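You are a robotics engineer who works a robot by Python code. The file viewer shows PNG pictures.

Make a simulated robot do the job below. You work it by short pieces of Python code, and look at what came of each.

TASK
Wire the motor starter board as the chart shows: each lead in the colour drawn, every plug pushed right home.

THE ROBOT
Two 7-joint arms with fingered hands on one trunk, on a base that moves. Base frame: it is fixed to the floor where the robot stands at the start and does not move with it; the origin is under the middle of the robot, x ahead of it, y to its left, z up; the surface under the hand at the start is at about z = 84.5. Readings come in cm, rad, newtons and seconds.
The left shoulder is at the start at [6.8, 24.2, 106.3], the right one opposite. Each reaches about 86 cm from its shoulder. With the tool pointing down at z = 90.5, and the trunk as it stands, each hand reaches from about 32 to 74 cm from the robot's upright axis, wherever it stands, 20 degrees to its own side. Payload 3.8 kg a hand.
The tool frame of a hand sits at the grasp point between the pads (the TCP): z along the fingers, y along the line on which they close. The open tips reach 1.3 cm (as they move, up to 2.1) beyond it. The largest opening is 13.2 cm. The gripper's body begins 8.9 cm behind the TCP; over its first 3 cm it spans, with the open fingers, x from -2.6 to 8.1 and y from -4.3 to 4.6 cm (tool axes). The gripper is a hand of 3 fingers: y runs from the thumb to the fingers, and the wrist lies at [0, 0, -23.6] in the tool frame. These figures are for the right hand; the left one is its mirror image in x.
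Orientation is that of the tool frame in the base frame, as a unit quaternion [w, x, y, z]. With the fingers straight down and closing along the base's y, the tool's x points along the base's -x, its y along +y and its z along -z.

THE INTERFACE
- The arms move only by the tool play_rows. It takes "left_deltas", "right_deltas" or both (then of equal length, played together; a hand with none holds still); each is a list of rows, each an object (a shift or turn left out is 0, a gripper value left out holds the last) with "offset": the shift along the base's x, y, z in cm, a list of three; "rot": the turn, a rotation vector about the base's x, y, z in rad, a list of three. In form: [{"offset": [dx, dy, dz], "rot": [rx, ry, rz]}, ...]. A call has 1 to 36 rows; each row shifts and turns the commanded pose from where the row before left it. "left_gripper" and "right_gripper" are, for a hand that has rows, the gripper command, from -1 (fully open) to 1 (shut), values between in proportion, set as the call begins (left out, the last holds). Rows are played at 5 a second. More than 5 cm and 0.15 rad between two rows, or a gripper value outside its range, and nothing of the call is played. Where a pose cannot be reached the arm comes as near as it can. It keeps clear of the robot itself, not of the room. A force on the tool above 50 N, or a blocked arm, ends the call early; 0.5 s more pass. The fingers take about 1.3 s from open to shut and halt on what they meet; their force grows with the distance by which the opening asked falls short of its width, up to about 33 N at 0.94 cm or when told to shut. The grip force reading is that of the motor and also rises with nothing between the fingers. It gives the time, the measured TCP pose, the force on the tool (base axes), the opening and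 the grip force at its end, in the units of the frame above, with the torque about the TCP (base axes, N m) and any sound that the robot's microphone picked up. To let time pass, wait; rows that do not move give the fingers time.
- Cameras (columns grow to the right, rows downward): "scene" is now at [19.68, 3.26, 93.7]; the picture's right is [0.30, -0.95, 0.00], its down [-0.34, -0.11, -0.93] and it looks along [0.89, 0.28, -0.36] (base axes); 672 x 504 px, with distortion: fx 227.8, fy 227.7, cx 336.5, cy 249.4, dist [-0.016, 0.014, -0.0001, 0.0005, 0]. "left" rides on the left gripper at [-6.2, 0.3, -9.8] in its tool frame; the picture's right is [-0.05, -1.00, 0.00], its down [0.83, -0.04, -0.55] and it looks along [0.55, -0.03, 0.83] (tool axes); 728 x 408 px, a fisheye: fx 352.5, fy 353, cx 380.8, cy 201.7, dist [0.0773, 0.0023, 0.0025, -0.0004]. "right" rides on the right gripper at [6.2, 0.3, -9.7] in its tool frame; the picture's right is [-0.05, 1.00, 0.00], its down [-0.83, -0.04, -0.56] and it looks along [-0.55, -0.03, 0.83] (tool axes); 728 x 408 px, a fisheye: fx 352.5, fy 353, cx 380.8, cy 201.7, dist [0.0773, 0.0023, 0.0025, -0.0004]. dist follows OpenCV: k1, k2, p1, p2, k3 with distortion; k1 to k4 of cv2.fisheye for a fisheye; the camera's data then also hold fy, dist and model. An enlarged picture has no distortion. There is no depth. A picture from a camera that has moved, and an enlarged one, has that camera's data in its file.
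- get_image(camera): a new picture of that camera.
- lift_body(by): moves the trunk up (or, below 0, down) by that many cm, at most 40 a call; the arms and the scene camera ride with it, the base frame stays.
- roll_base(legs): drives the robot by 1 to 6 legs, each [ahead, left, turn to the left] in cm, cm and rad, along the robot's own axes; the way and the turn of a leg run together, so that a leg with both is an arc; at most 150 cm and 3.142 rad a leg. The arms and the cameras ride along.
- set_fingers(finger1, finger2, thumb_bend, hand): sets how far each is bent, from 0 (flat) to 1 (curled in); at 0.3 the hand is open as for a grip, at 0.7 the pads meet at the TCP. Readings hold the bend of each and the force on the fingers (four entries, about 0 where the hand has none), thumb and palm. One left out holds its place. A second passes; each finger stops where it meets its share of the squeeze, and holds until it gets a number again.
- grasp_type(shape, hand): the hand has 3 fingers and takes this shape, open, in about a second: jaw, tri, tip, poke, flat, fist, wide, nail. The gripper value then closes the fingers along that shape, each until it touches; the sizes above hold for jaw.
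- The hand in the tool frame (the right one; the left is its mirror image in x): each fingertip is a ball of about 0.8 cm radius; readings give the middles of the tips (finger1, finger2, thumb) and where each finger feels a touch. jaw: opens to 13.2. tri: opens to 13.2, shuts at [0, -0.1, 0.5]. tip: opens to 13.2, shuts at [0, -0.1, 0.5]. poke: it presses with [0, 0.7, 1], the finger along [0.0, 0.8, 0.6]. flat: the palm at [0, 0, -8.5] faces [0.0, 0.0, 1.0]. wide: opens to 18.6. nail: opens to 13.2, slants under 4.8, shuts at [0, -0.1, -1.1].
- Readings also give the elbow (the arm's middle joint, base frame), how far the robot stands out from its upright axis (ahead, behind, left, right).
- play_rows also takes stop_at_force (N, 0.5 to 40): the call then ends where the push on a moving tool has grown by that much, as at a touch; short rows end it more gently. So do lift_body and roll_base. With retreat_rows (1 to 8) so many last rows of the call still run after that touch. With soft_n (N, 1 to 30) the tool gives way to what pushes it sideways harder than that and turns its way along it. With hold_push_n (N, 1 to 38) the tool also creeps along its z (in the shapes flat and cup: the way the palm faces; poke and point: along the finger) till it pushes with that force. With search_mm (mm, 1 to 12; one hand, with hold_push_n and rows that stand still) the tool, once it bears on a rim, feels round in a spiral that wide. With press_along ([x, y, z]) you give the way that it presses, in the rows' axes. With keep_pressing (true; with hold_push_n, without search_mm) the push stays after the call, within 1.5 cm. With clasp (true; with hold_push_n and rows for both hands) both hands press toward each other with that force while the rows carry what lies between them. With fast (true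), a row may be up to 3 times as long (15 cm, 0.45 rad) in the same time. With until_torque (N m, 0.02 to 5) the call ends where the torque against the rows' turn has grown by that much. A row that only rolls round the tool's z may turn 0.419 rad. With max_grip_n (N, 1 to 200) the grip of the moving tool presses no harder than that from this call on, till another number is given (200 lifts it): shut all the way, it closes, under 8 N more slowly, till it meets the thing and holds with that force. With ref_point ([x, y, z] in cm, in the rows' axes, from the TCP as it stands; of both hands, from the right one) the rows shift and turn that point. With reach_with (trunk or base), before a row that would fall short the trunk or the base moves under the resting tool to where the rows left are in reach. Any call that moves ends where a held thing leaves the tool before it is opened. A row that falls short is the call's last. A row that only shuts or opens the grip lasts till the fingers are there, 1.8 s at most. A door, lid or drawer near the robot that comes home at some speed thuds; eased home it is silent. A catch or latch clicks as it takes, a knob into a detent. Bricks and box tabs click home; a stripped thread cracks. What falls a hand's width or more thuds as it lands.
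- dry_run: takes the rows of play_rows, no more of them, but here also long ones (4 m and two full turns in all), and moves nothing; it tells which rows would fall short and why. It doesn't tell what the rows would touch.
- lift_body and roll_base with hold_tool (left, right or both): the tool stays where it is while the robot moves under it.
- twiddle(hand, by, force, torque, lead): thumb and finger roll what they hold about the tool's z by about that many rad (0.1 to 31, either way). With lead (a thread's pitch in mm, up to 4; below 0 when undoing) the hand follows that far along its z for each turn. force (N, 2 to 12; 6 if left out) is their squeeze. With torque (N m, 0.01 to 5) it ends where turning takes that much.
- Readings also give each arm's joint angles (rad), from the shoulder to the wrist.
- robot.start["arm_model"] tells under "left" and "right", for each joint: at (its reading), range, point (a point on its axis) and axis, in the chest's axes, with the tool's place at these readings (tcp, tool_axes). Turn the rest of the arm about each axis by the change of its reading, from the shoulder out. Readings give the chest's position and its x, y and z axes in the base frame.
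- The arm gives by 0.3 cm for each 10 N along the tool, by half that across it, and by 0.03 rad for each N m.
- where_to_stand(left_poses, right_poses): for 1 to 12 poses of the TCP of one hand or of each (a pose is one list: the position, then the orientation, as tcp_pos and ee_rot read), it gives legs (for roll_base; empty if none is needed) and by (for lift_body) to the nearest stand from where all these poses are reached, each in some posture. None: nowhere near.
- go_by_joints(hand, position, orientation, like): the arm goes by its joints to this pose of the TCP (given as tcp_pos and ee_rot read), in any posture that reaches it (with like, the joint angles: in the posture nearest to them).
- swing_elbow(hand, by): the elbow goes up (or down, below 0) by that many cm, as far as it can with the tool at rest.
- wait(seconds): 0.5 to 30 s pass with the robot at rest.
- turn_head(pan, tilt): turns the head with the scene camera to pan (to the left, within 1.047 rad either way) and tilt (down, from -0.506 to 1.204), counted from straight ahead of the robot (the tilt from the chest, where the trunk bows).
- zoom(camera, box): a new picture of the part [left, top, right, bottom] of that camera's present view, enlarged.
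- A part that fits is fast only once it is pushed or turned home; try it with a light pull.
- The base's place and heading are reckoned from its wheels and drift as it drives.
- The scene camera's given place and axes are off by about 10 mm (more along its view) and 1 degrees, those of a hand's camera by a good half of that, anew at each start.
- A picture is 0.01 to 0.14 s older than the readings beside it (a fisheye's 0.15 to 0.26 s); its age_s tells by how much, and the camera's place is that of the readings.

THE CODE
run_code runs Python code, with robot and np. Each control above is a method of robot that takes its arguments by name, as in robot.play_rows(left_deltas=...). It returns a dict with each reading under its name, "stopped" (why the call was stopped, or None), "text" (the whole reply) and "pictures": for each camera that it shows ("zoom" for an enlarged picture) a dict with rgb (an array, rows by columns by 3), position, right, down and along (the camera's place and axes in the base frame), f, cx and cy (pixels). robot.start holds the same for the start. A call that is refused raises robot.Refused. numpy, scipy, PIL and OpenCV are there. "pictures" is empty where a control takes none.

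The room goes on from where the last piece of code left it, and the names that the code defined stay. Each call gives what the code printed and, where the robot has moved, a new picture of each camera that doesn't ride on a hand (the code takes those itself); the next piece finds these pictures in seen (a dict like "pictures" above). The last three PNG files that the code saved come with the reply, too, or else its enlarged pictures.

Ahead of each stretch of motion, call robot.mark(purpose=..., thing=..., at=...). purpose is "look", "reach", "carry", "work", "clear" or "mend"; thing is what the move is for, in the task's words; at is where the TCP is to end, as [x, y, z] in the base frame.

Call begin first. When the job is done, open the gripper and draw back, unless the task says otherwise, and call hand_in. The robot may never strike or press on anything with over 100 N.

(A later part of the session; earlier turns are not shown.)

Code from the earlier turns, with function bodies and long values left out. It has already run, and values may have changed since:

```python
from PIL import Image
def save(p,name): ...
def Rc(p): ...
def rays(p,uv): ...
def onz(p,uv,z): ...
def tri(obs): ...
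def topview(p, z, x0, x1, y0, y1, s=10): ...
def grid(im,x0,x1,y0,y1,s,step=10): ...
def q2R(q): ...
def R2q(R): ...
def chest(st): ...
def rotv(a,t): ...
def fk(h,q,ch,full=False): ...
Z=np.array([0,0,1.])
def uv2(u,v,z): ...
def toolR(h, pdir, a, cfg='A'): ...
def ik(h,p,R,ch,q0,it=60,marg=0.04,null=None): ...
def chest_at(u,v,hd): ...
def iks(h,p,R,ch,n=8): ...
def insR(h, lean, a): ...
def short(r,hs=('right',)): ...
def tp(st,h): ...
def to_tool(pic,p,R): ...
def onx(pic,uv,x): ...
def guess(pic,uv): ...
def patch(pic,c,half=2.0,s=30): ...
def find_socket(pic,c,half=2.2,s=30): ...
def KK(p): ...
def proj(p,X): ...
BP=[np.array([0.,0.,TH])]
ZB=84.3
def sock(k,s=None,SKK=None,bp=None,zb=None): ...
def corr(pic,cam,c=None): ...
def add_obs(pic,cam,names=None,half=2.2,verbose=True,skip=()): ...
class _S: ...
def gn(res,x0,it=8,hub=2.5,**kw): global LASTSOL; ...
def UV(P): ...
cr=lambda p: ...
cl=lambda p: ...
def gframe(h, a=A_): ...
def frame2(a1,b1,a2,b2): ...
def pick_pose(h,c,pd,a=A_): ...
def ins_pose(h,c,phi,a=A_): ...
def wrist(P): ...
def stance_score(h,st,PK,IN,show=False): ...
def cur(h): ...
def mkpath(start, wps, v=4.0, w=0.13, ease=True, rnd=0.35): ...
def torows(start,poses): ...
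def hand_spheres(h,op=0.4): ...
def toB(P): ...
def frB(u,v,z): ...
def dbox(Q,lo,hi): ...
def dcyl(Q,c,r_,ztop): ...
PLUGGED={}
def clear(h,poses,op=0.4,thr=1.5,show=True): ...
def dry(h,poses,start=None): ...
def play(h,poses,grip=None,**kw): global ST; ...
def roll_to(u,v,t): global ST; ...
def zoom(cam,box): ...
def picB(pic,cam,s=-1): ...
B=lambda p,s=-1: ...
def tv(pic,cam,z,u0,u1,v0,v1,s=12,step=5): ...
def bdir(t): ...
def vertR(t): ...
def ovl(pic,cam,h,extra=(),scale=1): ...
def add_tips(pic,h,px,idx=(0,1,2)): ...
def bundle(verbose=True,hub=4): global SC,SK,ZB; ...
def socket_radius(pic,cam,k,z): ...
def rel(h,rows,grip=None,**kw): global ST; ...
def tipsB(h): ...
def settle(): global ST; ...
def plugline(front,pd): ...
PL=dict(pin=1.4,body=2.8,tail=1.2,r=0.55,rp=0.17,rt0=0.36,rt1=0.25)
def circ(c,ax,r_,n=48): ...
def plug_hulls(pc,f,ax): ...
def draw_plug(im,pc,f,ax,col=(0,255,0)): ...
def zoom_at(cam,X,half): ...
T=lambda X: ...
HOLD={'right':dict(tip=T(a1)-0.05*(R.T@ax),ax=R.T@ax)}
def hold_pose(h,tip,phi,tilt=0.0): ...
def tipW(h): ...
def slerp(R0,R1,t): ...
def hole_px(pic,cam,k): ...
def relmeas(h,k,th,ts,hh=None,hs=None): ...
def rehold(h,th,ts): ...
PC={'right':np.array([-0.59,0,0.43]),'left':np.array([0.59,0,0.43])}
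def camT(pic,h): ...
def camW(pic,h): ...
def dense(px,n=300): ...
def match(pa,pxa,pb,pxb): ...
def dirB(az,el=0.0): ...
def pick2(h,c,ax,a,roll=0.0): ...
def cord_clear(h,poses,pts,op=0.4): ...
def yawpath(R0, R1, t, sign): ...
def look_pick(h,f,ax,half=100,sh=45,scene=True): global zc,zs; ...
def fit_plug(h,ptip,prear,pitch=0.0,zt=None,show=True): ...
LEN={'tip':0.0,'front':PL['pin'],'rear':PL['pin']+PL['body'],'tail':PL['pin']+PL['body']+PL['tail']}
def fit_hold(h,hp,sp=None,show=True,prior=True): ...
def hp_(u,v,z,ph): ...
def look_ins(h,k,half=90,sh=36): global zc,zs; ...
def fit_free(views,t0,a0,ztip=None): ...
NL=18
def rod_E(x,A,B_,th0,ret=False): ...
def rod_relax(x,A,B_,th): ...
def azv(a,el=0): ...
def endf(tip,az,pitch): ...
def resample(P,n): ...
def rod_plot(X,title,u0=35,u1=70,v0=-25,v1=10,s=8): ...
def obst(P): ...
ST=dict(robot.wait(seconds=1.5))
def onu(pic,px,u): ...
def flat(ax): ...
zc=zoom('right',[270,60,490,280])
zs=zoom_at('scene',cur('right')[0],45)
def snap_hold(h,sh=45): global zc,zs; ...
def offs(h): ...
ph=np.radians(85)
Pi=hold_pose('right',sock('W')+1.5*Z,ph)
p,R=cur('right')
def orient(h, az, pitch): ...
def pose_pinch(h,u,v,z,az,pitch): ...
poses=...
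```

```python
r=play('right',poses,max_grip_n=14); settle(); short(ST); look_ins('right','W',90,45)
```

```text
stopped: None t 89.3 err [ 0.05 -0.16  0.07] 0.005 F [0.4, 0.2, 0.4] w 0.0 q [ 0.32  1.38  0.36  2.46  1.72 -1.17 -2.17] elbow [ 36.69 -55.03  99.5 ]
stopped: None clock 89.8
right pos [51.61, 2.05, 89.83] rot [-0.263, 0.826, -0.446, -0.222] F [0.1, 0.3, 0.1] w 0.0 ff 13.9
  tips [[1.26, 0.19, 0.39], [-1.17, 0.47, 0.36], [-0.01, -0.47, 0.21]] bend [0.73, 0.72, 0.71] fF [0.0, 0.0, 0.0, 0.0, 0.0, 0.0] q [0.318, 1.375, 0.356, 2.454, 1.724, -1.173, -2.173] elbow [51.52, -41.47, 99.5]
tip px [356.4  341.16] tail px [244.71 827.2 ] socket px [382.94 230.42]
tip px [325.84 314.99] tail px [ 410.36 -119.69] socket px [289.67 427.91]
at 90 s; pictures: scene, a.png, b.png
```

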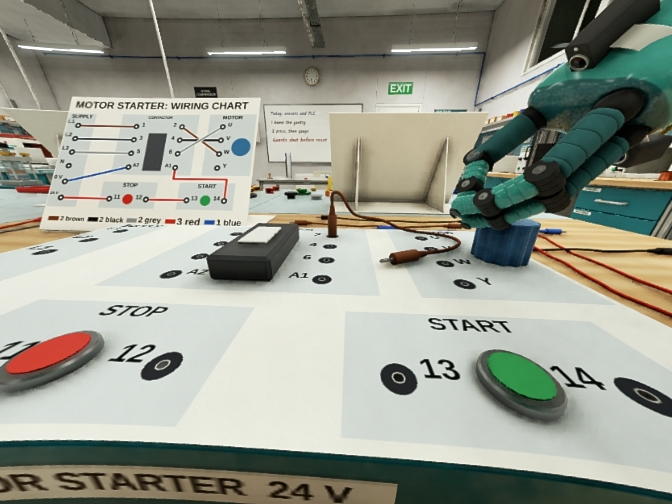

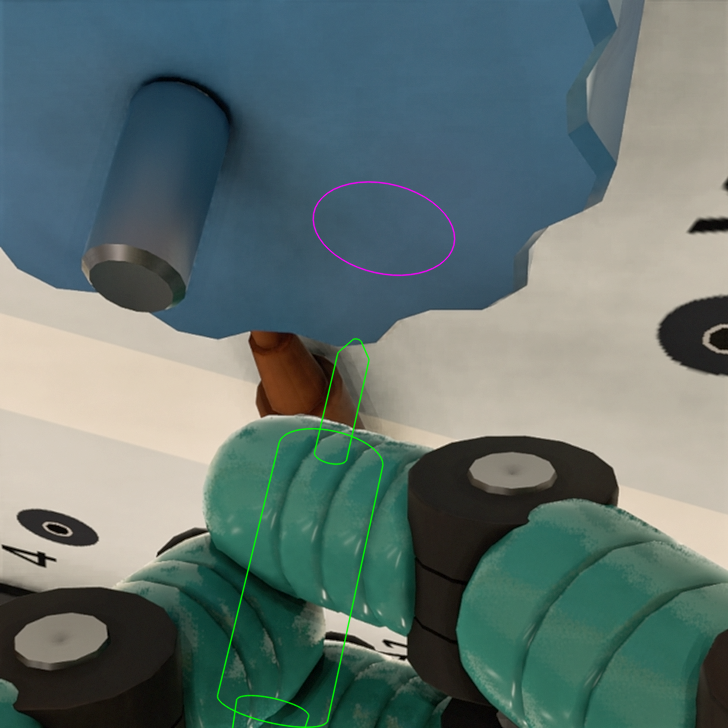

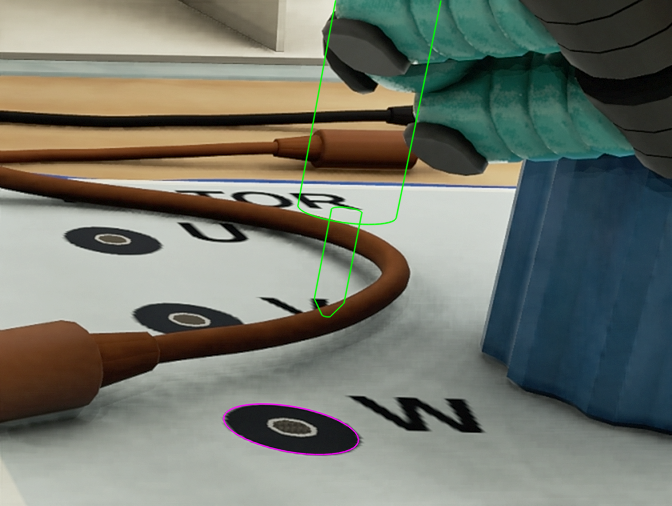

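```python
zs=zoom('scene',[310,170,480,297]); save(zs,'b.png')
zs2=zoom('scene',[365,230,435,282]); save(zs2,'c.png')
zc=zoom('right',[200,0,560,300]); save(zc,'a.png')
```

```text
at 90 s; pictures: b.png, c.png, a.png
```

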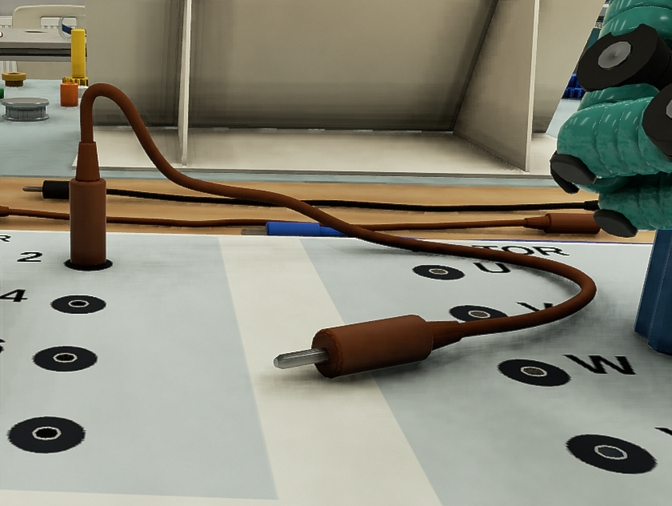

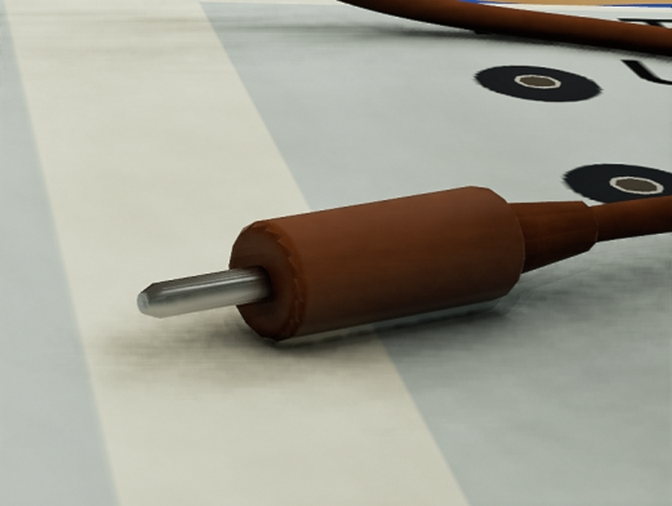

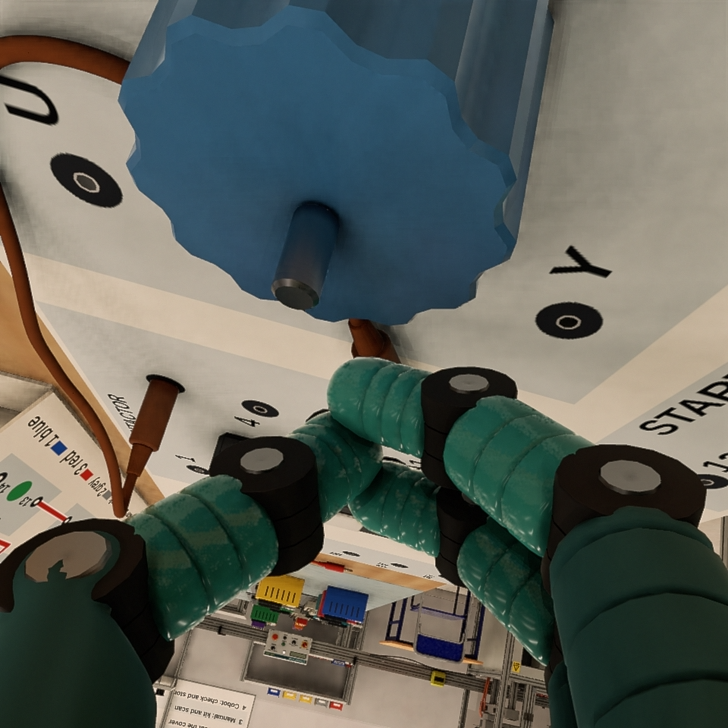

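```python
ps=corr(zs2,'scene'); P=onz(ps,[(140,303),(268,283),(492,240),(585,222)],ZB+.55); print(toB(P),np.linalg.norm(np.diff(P,axis=0),axis=1))
f,ax=fit_free([(ps,{'tip':(140,303),'front':(268,283),'rear':(492,240),'tail':(587,222)},.03)],P[0],(P[0]-P[2])/4.1,ZB+.55)
for o in match(camW(zc,'right'),[(122,515),(112,460),(75,400),(40,345),(20,285),(5,220),(3,60),(60,50),(120,68)],corr(zs,'scene'),[(88,143),(88,105),(105,90),(135,118),(165,168),(220,190),(290,205),(350,230),(430,247),(510,256),(570,272),(588,295),(540,317),(462,330)]): print(o)
for a in (44,48,52,56):
    Pk=pick2('right',np.r_[(f-1.7*ax)[:2],ZB+.97],flat(ax),np.radians(a),0.05); print(a,end=' '); clear('right',[Pk],op=.15,thr=3)
```

```text
[[ 47.83  -5.03  85.08]
 [ 48.42  -6.35  85.08]
 [ 49.74  -8.88  85.08]
 [ 50.33 -10.01  85.08]] [1.45 2.85 1.28]
tip [47.78 -5.05 85.09] az 114.8 pitch 1.1 res [ 0.   0.9  0.4 -1.3 -0.4  0.6 -0.1 -0.1  0.2  0.1]
[]
[[57.2, -1.8, 88.7]]
[[58.7, -2.9, 87.2]]
[[59.4, -5.2, 86.4]]
[[59.3, -7.7, 85.8]]
[[59.2, -9.6, 85.1]]
[[57.3, -14.6, 85.0]]
[[56.1, -15.2, 84.9]]
[[55.1, -15.2, 84.9], [55.9, -13.6, 83.3]]
44 clear {'board': (0.2, 'thumb', 0), 'motor': (0.65, 'thumb', 0)}
48 clear {'board': (0.18, 'thumb', 0), 'motor': (0.19, 'palm', 0)}
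52 clear {'board': (0.16, 'thumb', 0), 'motor': (-0.5, 'palm', 0)}
56 clear {'board': (0.15, 'thumb', 0), 'motor': (-1.17, 'palm', 0)}
at 90 s; pictures: none, as the robot has not moved
```

```python
B0=endf((47.8,-5.05,85.1),np.radians(115),0.02); A=endf((57,0,83.15),0,np.pi/2)
P0,L0_=resample([A[0],(57,-.1,90),(57,-.9,90.6),(57.2,-1.8,89.2),(58.5,-2.9,87.2),(59.4,-5.2,86.4),(59.3,-7.7,85.8),(59.2,-10,85.1),(58.6,-12.8,84.9),(57.3,-14.6,84.9),(55.1,-15.2,84.9),(52.3,-13.2,85),B0[0]],NL+1); print('len',L0_)
LC=29.; x=P0[1:-1].ravel(); X,th,E=rod_E(x,A,B0,0,True); A=(A[0],A[1],rotv(A[1],th)@A[2])
ims=[]
for j,az1 in enumerate((60,115,170,225,265)):
    xx=x.copy(); th=0; tw=[]
    for s in np.linspace(0,1,9):
        Bq=endf(np.array([47.8,-5.05,85.1])*(1-s)+s*np.array([49,-11.5,83.15])+[0,0,6*np.sin(np.pi*s)],np.radians(115+(az1-115)*s),np.radians(90*s)); xx,th,X,E=rod_relax(xx,A,Bq,th); tw.append(int(np.degrees(th)))
    print(az1,tw); ims.append(rod_plot(X,'az %d tw %d E %d'%(az1,np.degrees(th),E)))
Image.fromarray(np.hstack(ims)).save('a.png')
```

```text
len 29.761210221605836
60 [57, 45, 36, 30, 32, 37, 46, 55, 64]
115 [57, 47, 39, 34, 33, 37, 44, 54, 68]
170 [57, 49, 42, 37, 34, 34, 37, 40, 36]
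225 [57, 51, 44, 36, 28, 20, 12, 1, -10]
265 [57, 53, 45, 31, 17, 2, -12, -28, -43]
at 90 s; pictures: a.png
```

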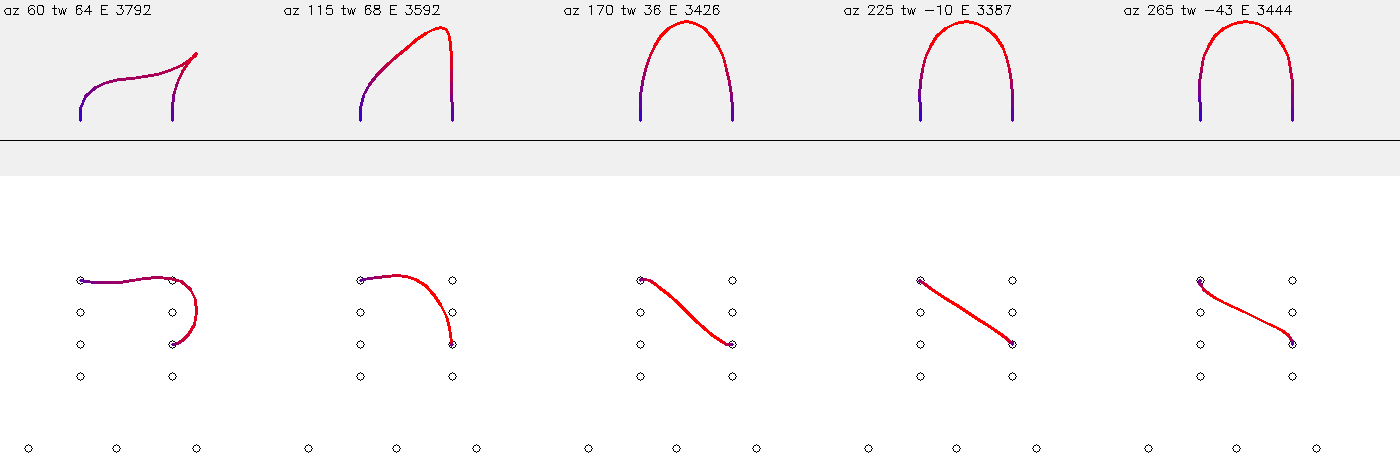

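```python
aG=np.radians(46); Pk=pick2('right',np.r_[(f-1.7*ax)[:2],ZB+.97],flat(ax),aG,0.05); p,R=cur('right')
poses=mkpath((p,R),[(p+4*Z+1*bdir(np.pi/2),yawpath(R,Pk[1],.2,-1)),(Pk[0]+6*Z,yawpath(R,Pk[1],.8,-1)),(Pk[0]+2.6*Z,Pk[1])],v=3)
clear('right',poses,thr=2); print(len(poses),dry('right',poses+[Pk])[:400])
```

```text
clear {'motor': (1.87, 'f1', 0)}
24 every row is in reach
right fingertips at the last pose, as now bent (base frame): [[48.8, 7.1, 86.7], [50.7, 6.8, 85.3], [49.5, 6.3, 85.9]]
at 90 s; pictures: scene
```

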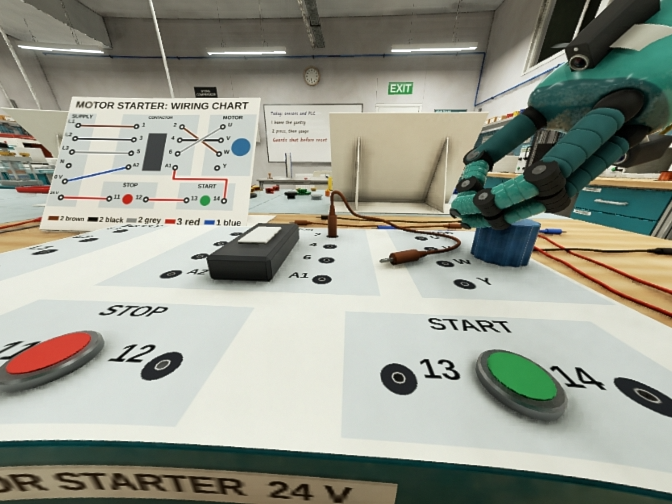

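```python
def roll_to(u,v,t,**kw):
    global ST
    x,y,hh=ST['robot x, y, heading']; tg=frB(u,v,0); d=rotv(Z,-hh)@(tg-np.array([x,y,0])); th=BP[-1][2]+t-hh
    if abs(th)>1e-3:
        M=np.array([[np.sin(th),-(1-np.cos(th))],[1-np.cos(th),np.sin(th)]])/th; d=np.linalg.solve(M,d[:2])
    r=robot.roll_base(legs=[[float(d[0]),float(d[1]),float(th)]],**kw); ST=dict(r); BP.append(BP[-1].copy())
    print('roll',r['stopped'],r['clock'],'baseB',baseB()); return r
def baseB(): x,y,hh=ST['robot x, y, heading']; return np.r_[toB(np.array([x,y,0]))[0,:2],hh-BP[-1][2]]
def reloc(h='right',verbose=True):
    Ss=robot.get_image(camera='scene')['pictures']['scene']; g=add_obs(Ss,'scene',verbose=verbose,skip=PLUGGED)
    if h:
        Rr=robot.get_image(camera=h)['pictures'][h]; add_obs(Rr,h,verbose=verbose,skip=PLUGGED)
    bundle(verbose)
print(baseB())
robot.mark(purpose='mend',thing='brown lead, second plug',at=[float(x) for x in Pk[0]])
r=play('right',poses,grip=0.8)
b=baseB(); r=roll_to(b[0]-12,b[1],b[2],hold_tool='right'); settle(); short(ST); reloc()
look_pick('right',f,ax,sh=40)
```

```text
[ 7.13 -5.46  0.34]
stopped: None t 95.1 err [ 0.04 -0.09 -0.13] 0.013 F [0.1, -0.4, 1.3] w 1.26 q [-0.66  2.16  0.92  2.07  2.69 -0.77 -0.34] elbow [ 43.35 -47.19 117.74]
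roll None 98.1 baseB [-5.09 -5.28  0.34]
stopped: None clock 98.6
right pos [49.65, 6.26, 88.71] rot [-0.317, 0.163, 0.905, 0.231] F [-0.6, -0.3, 0.7] w 1.26 ff 0.1
  tips [[1.18, 1.38, 0.5], [-1.23, 1.5, 0.48], [0.0, -1.54, 0.47]] bend [0.66, 0.66, 0.66] fF [0.1, 0.0, 0.0, 0.0, 0.1, 0.0] q [-0.852, 2.381, 1.025, 1.531, 2.88, -1.044, -0.574] elbow [46.17, -29.02, 116.73]
scene {'14': [-0.1, -0.02], 'Y': [-0.11, -0.04], 'W': [-0.08, -0.03], 'A1': [-0.04, -0.05], '6': [-0.05, -0.05], '4': [-0.01, -0.05], 'A2': [-0.05, -0.07], 'N': [-0.02, -0.02], '0V': [0.03, -0.01], '24V': [0.0, -0.0], '11': [-0.02, -0.03], '12': [-0.07, -0.05], '13': [-0.09, -0.04]}
right {'14': [0.02, 0.1], 'Y': [-0.08, 0.04], 'V': [-0.08, 0.02], 'U': [-0.08, 0.02], 'A1': [-0.04, -0.0], '6': [-0.05, 0.0], '1': [-0.05, 0.04], 'L1': [-0.04, 0.13]}
SC 0.9991 ZB 84.509 +- 0.05 BP [0.688, -0.193, 0.297] {'left': [0.57, -0.384, -1.064, 0.006, -0.001, 0.005], 'right': [0.131, 0.157, -0.373, 0.002, -0.002, -0.012], 'scene': [0.195, -0.638, 1.511, 0.0, -0.01, -0.012]}
rms [0.7, 0.3, 0.1, 0.2, 0.6, 0.5, 0.4, 0.5, 0.6, 0.3, 0.6, 0.2, 0.6, 0.8, 0.6, 0.7]
hand px tip,rear,tail [439.9  204.63 340.72 498.81 309.29 592.03]
at 99 s; pictures: scene, a.png, b.png
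```

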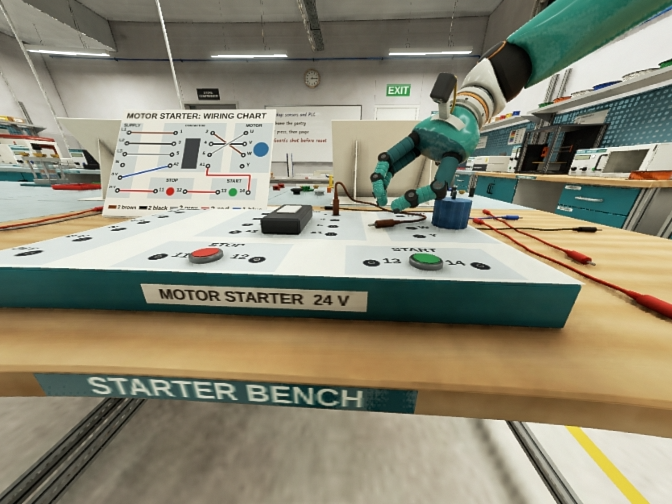

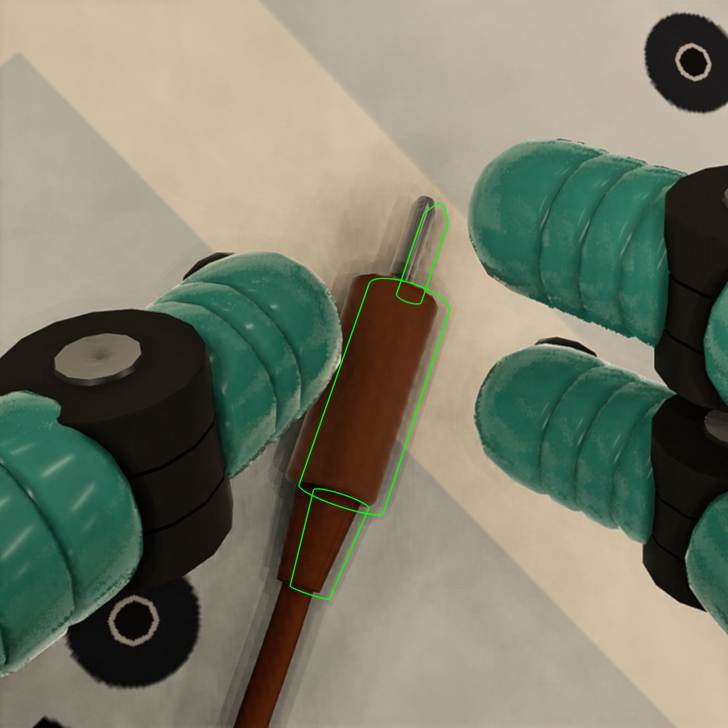

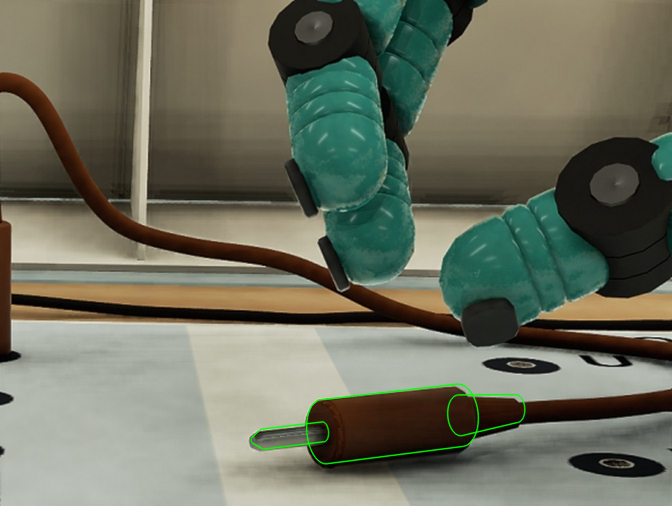

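```python
f,ax=fit_plug('right',(427,197),(331,493),0.0,zt=ZB,show=False)
def descend_close(h,f,ax,zt,s=1.7,a=56,roll=0.05,gmax=7.5,pitch=0.0):
    sg=1 if h=='right' else -1
    c=f-s*ax; c[2]=zt+0.97; Pk=pick2(h,c,flat(ax),np.radians(a),roll*sg); p,R=cur(h); print('shift',Pk[0]-p)
    hgt=p[2]-Pk[0][2]
    poses=[(Pk[0]+0.65*hgt*Z+0.3*(p-Pk[0])*[1,1,0],slerp(R,Pk[1],.7)),(Pk[0]+0.35*hgt*Z,Pk[1])]+[(Pk[0]+z*Z,Pk[1]) for z in (0.3,0.05,-0.2,-0.4,-0.6,-0.8)]
    r=play(h,poses,grip=0.82,stop_at_force=4.0); print(tipsB(h)[:,2],r.get(h+'_touch'),r[h+'_finger forces'])
    return Pk
Pk=descend_close('right',f,ax,ZB,1.7,46); look_pick('right',f,ax,sh=30)
```

```text
len 4.16 (4.16) front [48.3  -6.4  85.06] az 116.0
shift [ 0.03  0.2  -2.55]
stopped: stopped in row 6 (right hand): the force on the tool changed by as much as was asked; the commanded pose now lies on the row's line, as far along as the tool got t 100.7 err [ 0.   -0.05  0.99] 0.001 F [0.4, -1.0, 0.7] w 1.25 q [-0.94  2.42  1.06  1.48  2.88 -1.05 -0.62] elbow [ 36.43 -40.72 115.3 ]
[87.2  85.68 85.63] [None, None, [-0.52, -1.67, 1.35]] [0.0, 0.1, 0.0, 0.0, 0.7, 0.0]
hand px tip,rear,tail [440.79 191.41 321.84 529.51 283.83 637.52]
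at 101 s; pictures: scene, a.png, b.png
```

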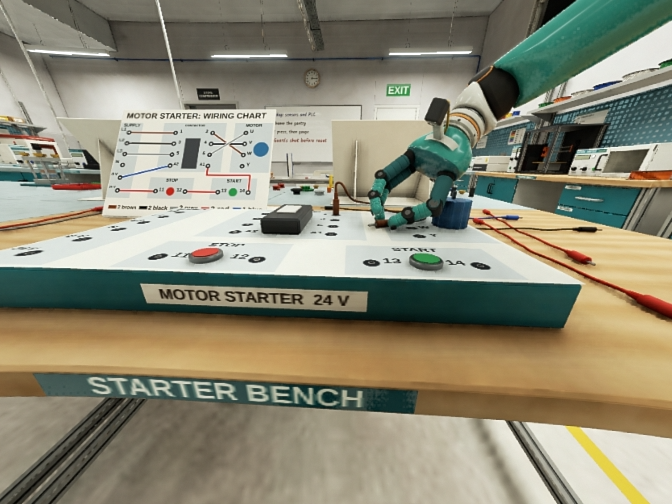

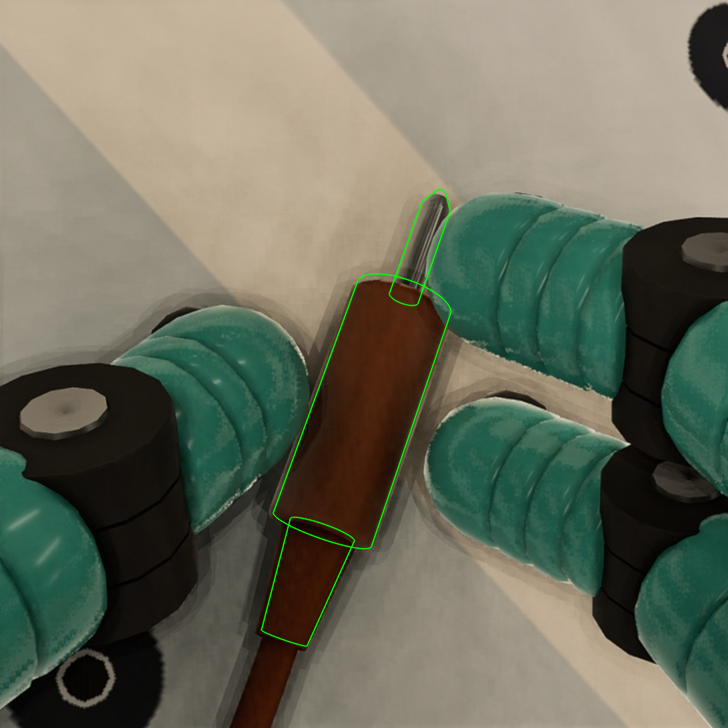

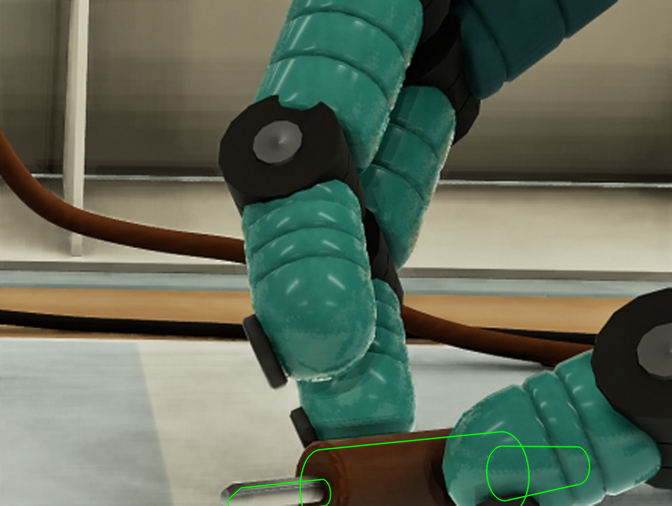

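```python
def close_on(h,gmax=7.5,press=0.45):
    r=rel(h,[-press*Z,np.zeros(3)]); print(tipsB(h)[:,2])
    r=rel(h,[-0.1*Z]+[np.zeros(3)]*4,grip=1.0,max_grip_n=gmax); print(tipsB(h)[:,2],r[h+'_fingertips'],r.get(h+'_touch'))
close_on('right')
r=rel('right',[0.7*Z,0.7*Z,0.3*Z]); settle(); print(ST['right_fingertips'],ST['right_finger forces'],ST['right_finger_force'])
zA=zoom('right',[270,60,490,280])
r=rel('right',[np.zeros(3)],max_grip_n=24); 
for i in range(2): settle(); print(ST['right_fingertips'],ST['right_finger forces'],ST['right_finger_force'],ST.get('right_touch'))
snap_hold('right',30); Image.fromarray(np.hstack([zA['rgb'][150:,150:560],zc['rgb'][150:,150:560]])).save('c.png')
```

```text
stopped: None t 101.1 posB [48.62 -8.09 86.29] F [-0.3, -2.5, 8.0] w 1.2 ff 0.1 fF [0.0, 0.1, 0.1, 0.0, 8.2, 0.1]
[87.14 85.62 85.61]
stopped: None t 102.4 posB [48.69 -7.92 86.24] F [-0.9, -0.7, 10.1] w 0.18 ff 7.4 fF [0.0, 14.8, 0.1, 0.1, 5.1, 0.0]
[86.92 85.41 85.71] [[1.22, 0.31, 0.3], [-1.22, 1.05, 0.53], [-0.04, -0.79, 0.36]] [None, [-1.42, 0.79, 1.06], [-0.4, -0.37, 0.56]]
stopped: None t 103.4 posB [48.82 -7.91 87.47] F [0.2, 0.2, -0.8] w 0.17 ff 3.6 fF [0.1, 3.1, 0.1, 0.0, 3.1, 0.0]
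[[1.2, 0.53, 0.36], [-1.22, 1.05, 0.53], [-0.01, -0.9, 0.38]] [0.0, 3.0, 0.1, 0.0, 3.0, 0.1] 3.5
stopped: None t 104.6 posB [48.81 -7.92 87.46] F [0.0, 1.6, -0.1] w 0.1 ff 11.0 fF [0.1, 6.3, 0.0, 0.0, 8.0, 0.1]
[[1.22, 0.23, 0.14], [-1.21, 1.1, 0.55], [-0.1, -0.68, 0.21]] [0.0, 6.6, 0.0, 0.1, 8.5, 0.0] 11.1 [None, [-1.07, 0.53, 0.74], [-0.35, -0.29, 0.51]]
[[1.22, 0.23, 0.14], [-1.21, 1.1, 0.55], [-0.1, -0.68, 0.21]] [0.1, 6.5, 0.0, 0.0, 8.5, 0.0] 11.0 [None, [-1.04, 0.59, 0.71], [-0.29, -0.29, 0.48]]
at 106 s; pictures: scene, a.png, b.png, c.png
```

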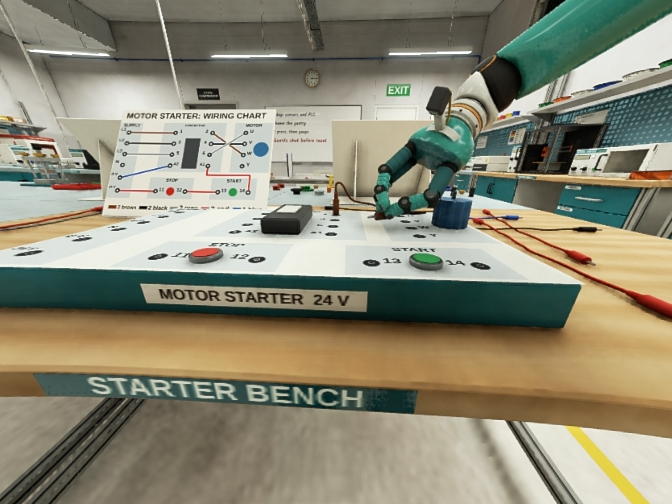

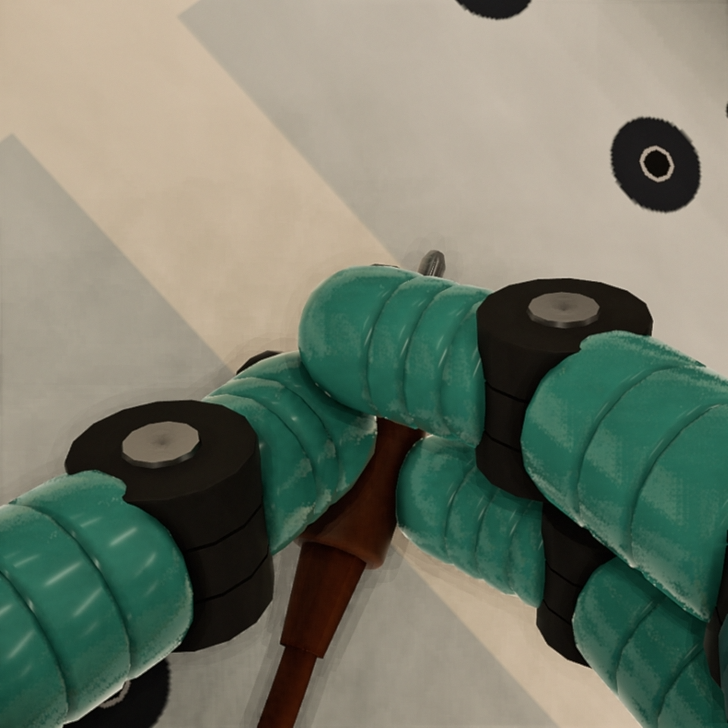

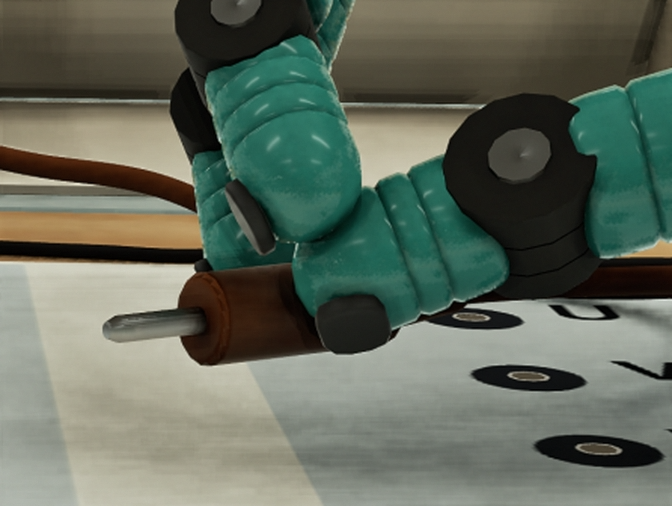

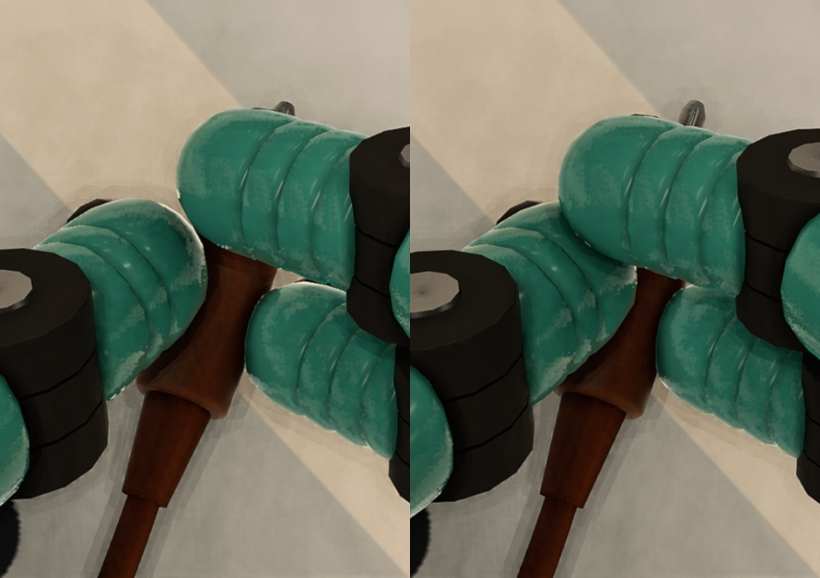

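```python
fit_hold('right',{'tip':(436,252),'rear':(345,545),'tail':(301,650)},{'tip':(104,328),'front':(203,319)}); offs('right')
p,R=cur('right')
for phd in (20,35,50,62):
    ph=np.radians(phd); Pi=hold_pose('right',sock('W')+1.5*Z,ph)
    poses=mkpath((p,R),[pose_pinch('right',48,-8,91,125,20),pose_pinch('right',48,-10,92.5,(125+180+phd)/2,55),(Pi[0]+1.0*Z,slerp(pose_pinch('right',48,-10,92.5,(125+180+phd)/2,55)[1],Pi[1],.9)),Pi],v=3,w=.11)
    clear('right',poses+[hold_pose('right',sock('W')-0.9*Z,ph)],op=-.2,thr=3); print(phd,len(poses),dry('right',poses+[hold_pose('right',sock('W')-1.38*Z,ph)])[:200])
```

```text
tip [0.85 1.04 3.08] ax [0.54 0.31 0.78] a 51.3 pinch from front 1.8 res [-0.   0.4 -0.1 -2.5  1.3  1.8 -1.2  0.1  0.8 -0.5 -0.8 -0.5 -1.5  0.9  0.3  0.2 -0.3]
tip-axis distances [1.1, 1.19] wedge angle 19.4
clear {'board': (0.19, 'f1', 21), 'motor': (0.43, 'thumb', 21)}
20 21 every row is in reach
right fingertips at the last pose, as now bent (base frame): [[50.1, 1.4, 85.4], [50.1, 3.9, 86.1], [51.1, 2.0, 86.3]]
clear {'board': (0.19, 'f1', 23), 'motor': (0.18, 'thumb', 23)}
35 23 every row is in reach
right fingertips at the last pose, as now bent (base frame): [[50.6, 1.3, 85.4], [49.9, 3.7, 86.1], [51.5, 2.1, 86.3]]
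clear {'board': (0.19, 'f1', 24), 'motor': (0.24, 'thumb', 24)}
50 24 every row is in reach
right fingertips at the last pose, as now bent (base frame): [[51.1, 1.3, 85.5], [49.8, 3.4, 86.2], [51.7, 2.3, 86.3]]
clear {'board': (0.19, 'f1', 26), 'motor': (0.49, 'thumb', 26)}
62 26 every row is in reach
right fingertips at the last pose, as now bent (base frame): [[51.4, 1.3, 85.5], [49.8, 3.2, 86.2], [51.8, 2.5, 86.3]]
at 106 s; pictures: scene, a.png, b.png
```

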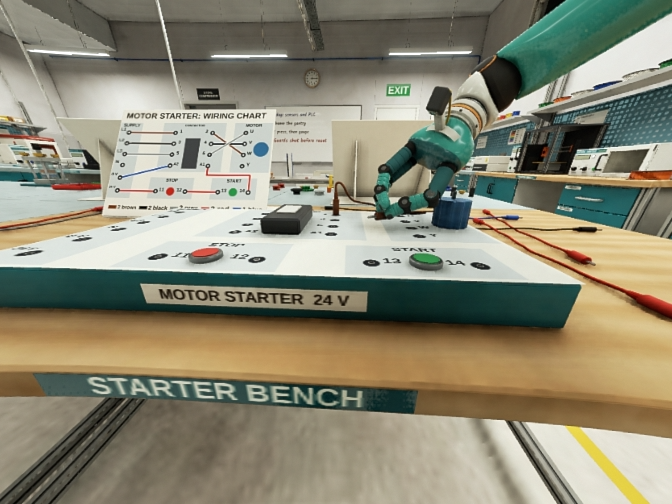

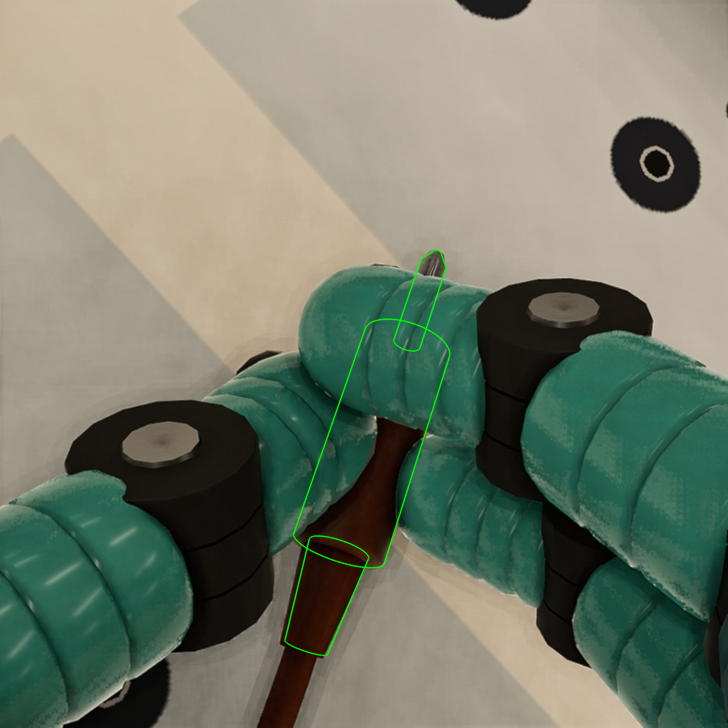

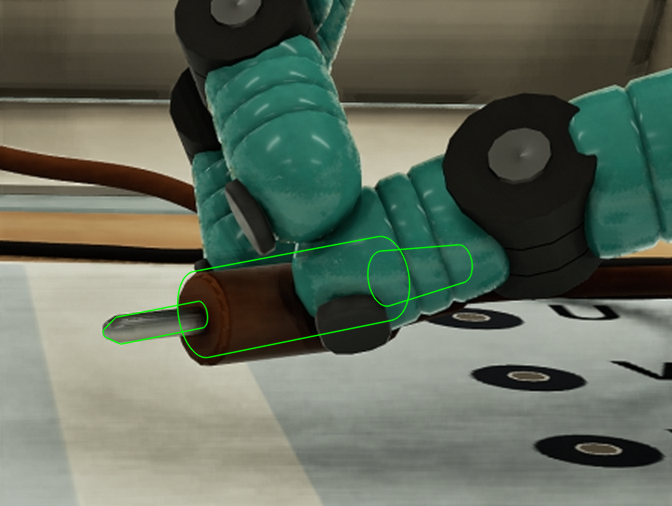

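```python
def fit_hold(h,hp,sp=None,a0=None,sa=0.035,show=True):
    p,R=cur(h); pc=camW(zc,h); ps=corr(zs,'scene') if sp else None; s=1 if h=='right' else -1
    ax0,n0,w0=gframe(h,np.radians(a0 or 55)); x0=np.r_[PC[h]+3.2*ax0-.4*w0,ax0]
    def res(x):
        t=x[:3]; a=x[3:]/np.linalg.norm(x[3:]); o=[[(np.linalg.norm(x[3:])-1)*100]]
        for cam,pts,sg in ((pc,hp,.04),(ps,sp or {},.05)):
            for k,px in pts.items():
                X=p+R@(t-LEN[k]*a)+(x[6:9]*0 if False else 0); o.append((proj(cam,X)[0]-px)/((sg if k in('tip','front') else 1.6*sg)*cam['f']/np.linalg.norm(X-cam['position'])))
        c=PC[h]-t; c=c-a*(c@a); o.append([(c@w0-0.45)/.12,(c@n0+0.05)/.2,(a@w0)/(sa if a0 else .15)])
        return np.concatenate(o)
    x=gn(res,x0,12,hub=5).x; a=x[3:]/np.linalg.norm(x[3:]); HOLD[h]=dict(tip=x[:3],ax=a)
    print('tip',x[:3],'ax',a,'a',round(np.degrees(np.arcsin(a[2])),1),'pinch from front',round((x[:3]-PC[h])@a-PL['pin'],2),'res',np.round(res(x),1)); offs(h)
    if show:
        t,aw=tipW(h); f=t-PL['pin']*aw
        Image.fromarray(draw_plug(zc['rgb'].copy(),pc,f,aw)).save('a.png')
        if sp: Image.fromarray(draw_plug(zs['rgb'].copy(),ps,f,aw)).save('b.png')
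fit_hold('right',{'tip':(436,252),'rear':(345,545),'tail':(301,650)},{'tip':(104,328),'front':(203,319)},a0=46,sa=.02,show=False)
phd=72; ph=np.radians(phd); Pi=hold_pose('right',sock('W')+1.5*Z,ph); Wm=pose_pinch('right',47.5,-9.5,92.5,(125+180+phd)/2,55)
poses=mkpath((p,R),[pose_pinch('right',48,-8,91,125,20),Wm],v=2.5,w=.11)
poses2=mkpath(Wm,[(Pi[0]+1.2*Z,slerp(Wm[1],Pi[1],.9)),Pi],v=2.5,w=.11)
clear('right',poses+poses2+[hold_pose('right',sock('W')-0.9*Z,ph)],op=-.2,thr=3); print(dry('right',poses+poses2)[:100])
robot.mark(purpose='carry',thing='brown lead, second plug',at=[float(x) for x in Pi[0]])
r=play('right',poses); settle(); print(ST['right_fingertips'],ST['right_finger forces'],ST['right_finger_force'],ST.get('right_touch')); snap_hold('right',70)
```

```text
tip [0.89 1.05 3.05] ax [0.6  0.33 0.73] a 46.8 pinch from front 1.76 res [ 0.   0.4 -0.9 -1.7  1.5  0.4  0.2  0.4  0.2 -0.9 -0.2  0.2 -0.8 -0.7]
tip-axis distances [1.12, 1.33] wedge angle 27.7
clear {'board': (0.04, 'f1', 30), 'motor': (0.4, 'thumb', 30)}
every row is in reach
right fingertips at the last pose, as now bent (base frame): [[51.8, 1.3, 88.2
stopped: stopped in row 5 (right hand): the held thing left the tool; the commanded pose is now the measured one t 106.9 err [ 0.45  2.06 -2.19] 1.306 F [-1.1, 0.3, 0.1] w 0.0 q [-0.71  2.42  1.06  1.59  2.58 -1.13 -0.39] elbow [ 35.17 -39.86 118.87]
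[[1.14, 0.18, 0.28], [-1.16, 0.23, 0.25], [-0.01, -0.19, 0.2]] [0.0, 0.0, 0.0, 0.0, 0.0, 0.0] 24.5 None
at 107 s; pictures: scene, a.png, b.png
```

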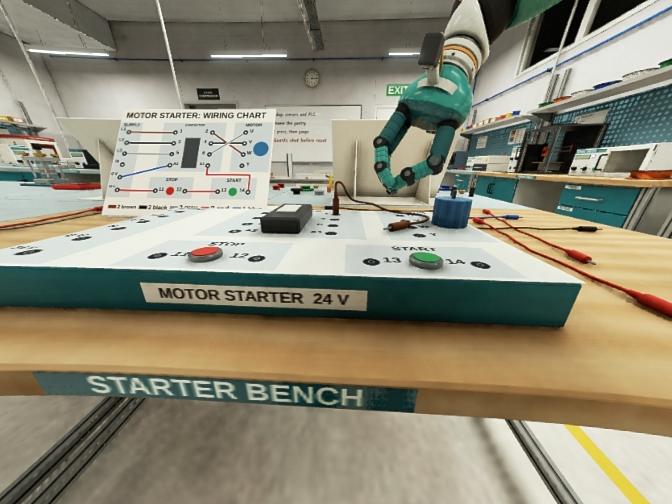

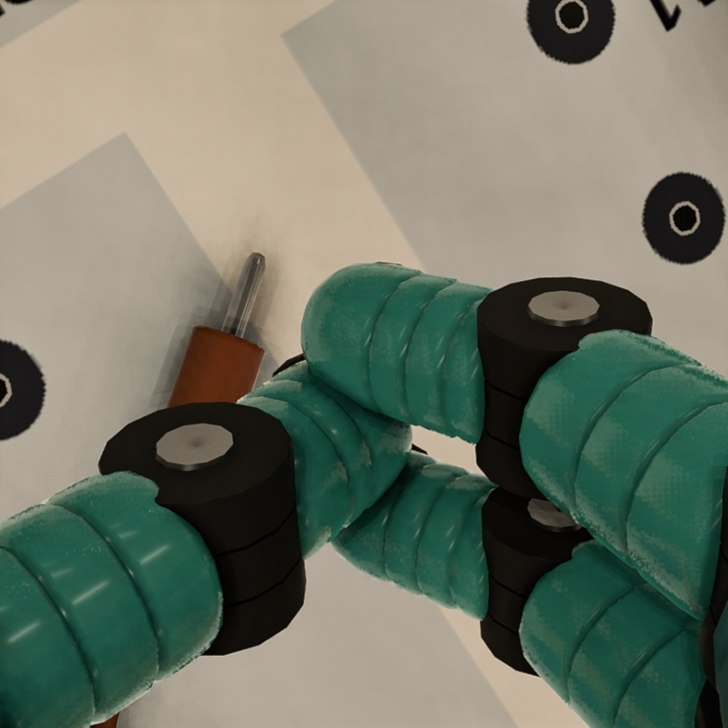

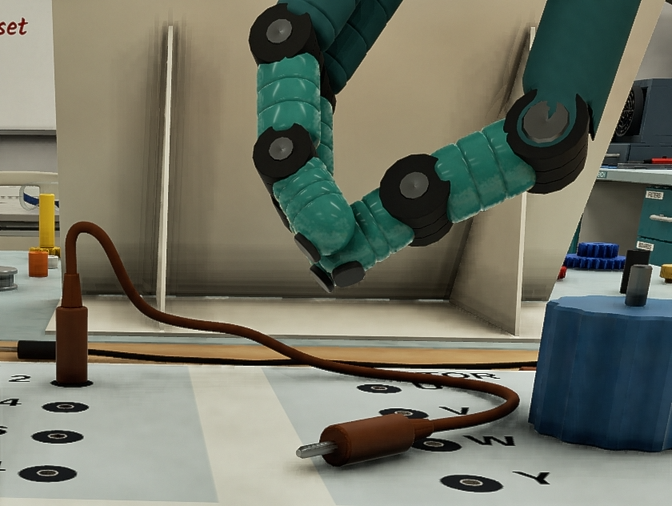

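```python
f,ax=fit_free([(camW(zc,'right'),{'tip':(258,253),'front':(228,346)},.04),(corr(zs,'scene'),{'tip':(297,452),'front':(335,445),'rear':(404,433)},.06)],f+1.4*ax,ax,ZB+.55)
for a in (34,38,42,46):
    Pk=pick2('right',np.r_[(f-1.7*ax)[:2],ZB+.97],flat(ax),np.radians(a),0); print(a,end=' '); clear('right',[Pk],op=.15,thr=3)
for d in (3,4,5,6):
    Pk=pick2('right',np.r_[(f+(d-1.7)*ax)[:2],ZB+.97],flat(ax),np.radians(57),0); print(d,toB(Pk[0]),end=' '); clear('right',[Pk],op=.15,thr=3)
```

```text
tip [45.71 -6.92 85.09] az 124.5 pitch -0.1 res [ 0.  -0.2  2.4 -1.  -2.  -0.2 -0.3 -0.8 -0.  -0.8 -0.1  0.3]
34 clear {'board': (0.16, 'thumb', 0), 'motor': (1.15, 'thumb', 0)}
38 clear {'board': (0.14, 'thumb', 0), 'motor': (0.75, 'thumb', 0)}
42 clear {'board': (0.13, 'thumb', 0), 'motor': (0.4, 'thumb', 0)}
46 clear {'board': (0.11, 'thumb', 0), 'motor': (0.11, 'thumb', 0)}
3 [[45.56 -7.22 86.14]] clear {'board': (0.06, 'thumb', 0), 'motor': (-0.66, 'palm', 0)}
4 [[44.99 -6.39 86.14]] clear {'board': (0.06, 'thumb', 0), 'motor': (-0.19, 'palm', 0)}
5 [[44.43 -5.57 86.14]] clear {'board': (0.06, 'thumb', 0), 'motor': (0.19, 'palm', 0)}
6 [[43.86 -4.74 86.14]] clear {'board': (0.06, 'thumb', 0), 'motor': (0.8, 'palm', 0)}
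at 107 s; pictures: none, as the robot has not moved
```

```python
Pk=pick2('right',np.r_[(f-1.7*ax)[:2],ZB+.97],flat(ax),np.radians(37),0); p,R=cur('right')
poses=mkpath((p,R),[(Pk[0]+2.2*Z,Pk[1])],v=1.5); clear('right',poses,thr=2); print(dry('right',poses+[Pk])[:100])
robot.mark(purpose='mend',thing='brown lead, second plug',at=[float(x) for x in Pk[0]])
r=play('right',poses,grip=0.8,max_grip_n=5); settle(); look_pick('right',f,ax,scene=False)
```

```text
clear {}
every row is in reach
right fingertips at the last pose, as now bent (base frame): [[47.3, 4.8, 86.6
stopped: None t 108.7 err [ 0.05 -0.07  0.15] 0.003 F [0.0, -0.5, 0.4] w 1.41 q [-0.85  2.38  1.08  1.58  2.66 -1.1  -0.56] elbow [ 35.43 -41.48 117.73]
hand px tip,rear,tail [446.33 197.15 325.52 499.95 289.39 590.49]
at 109 s; pictures: scene, a.png
```

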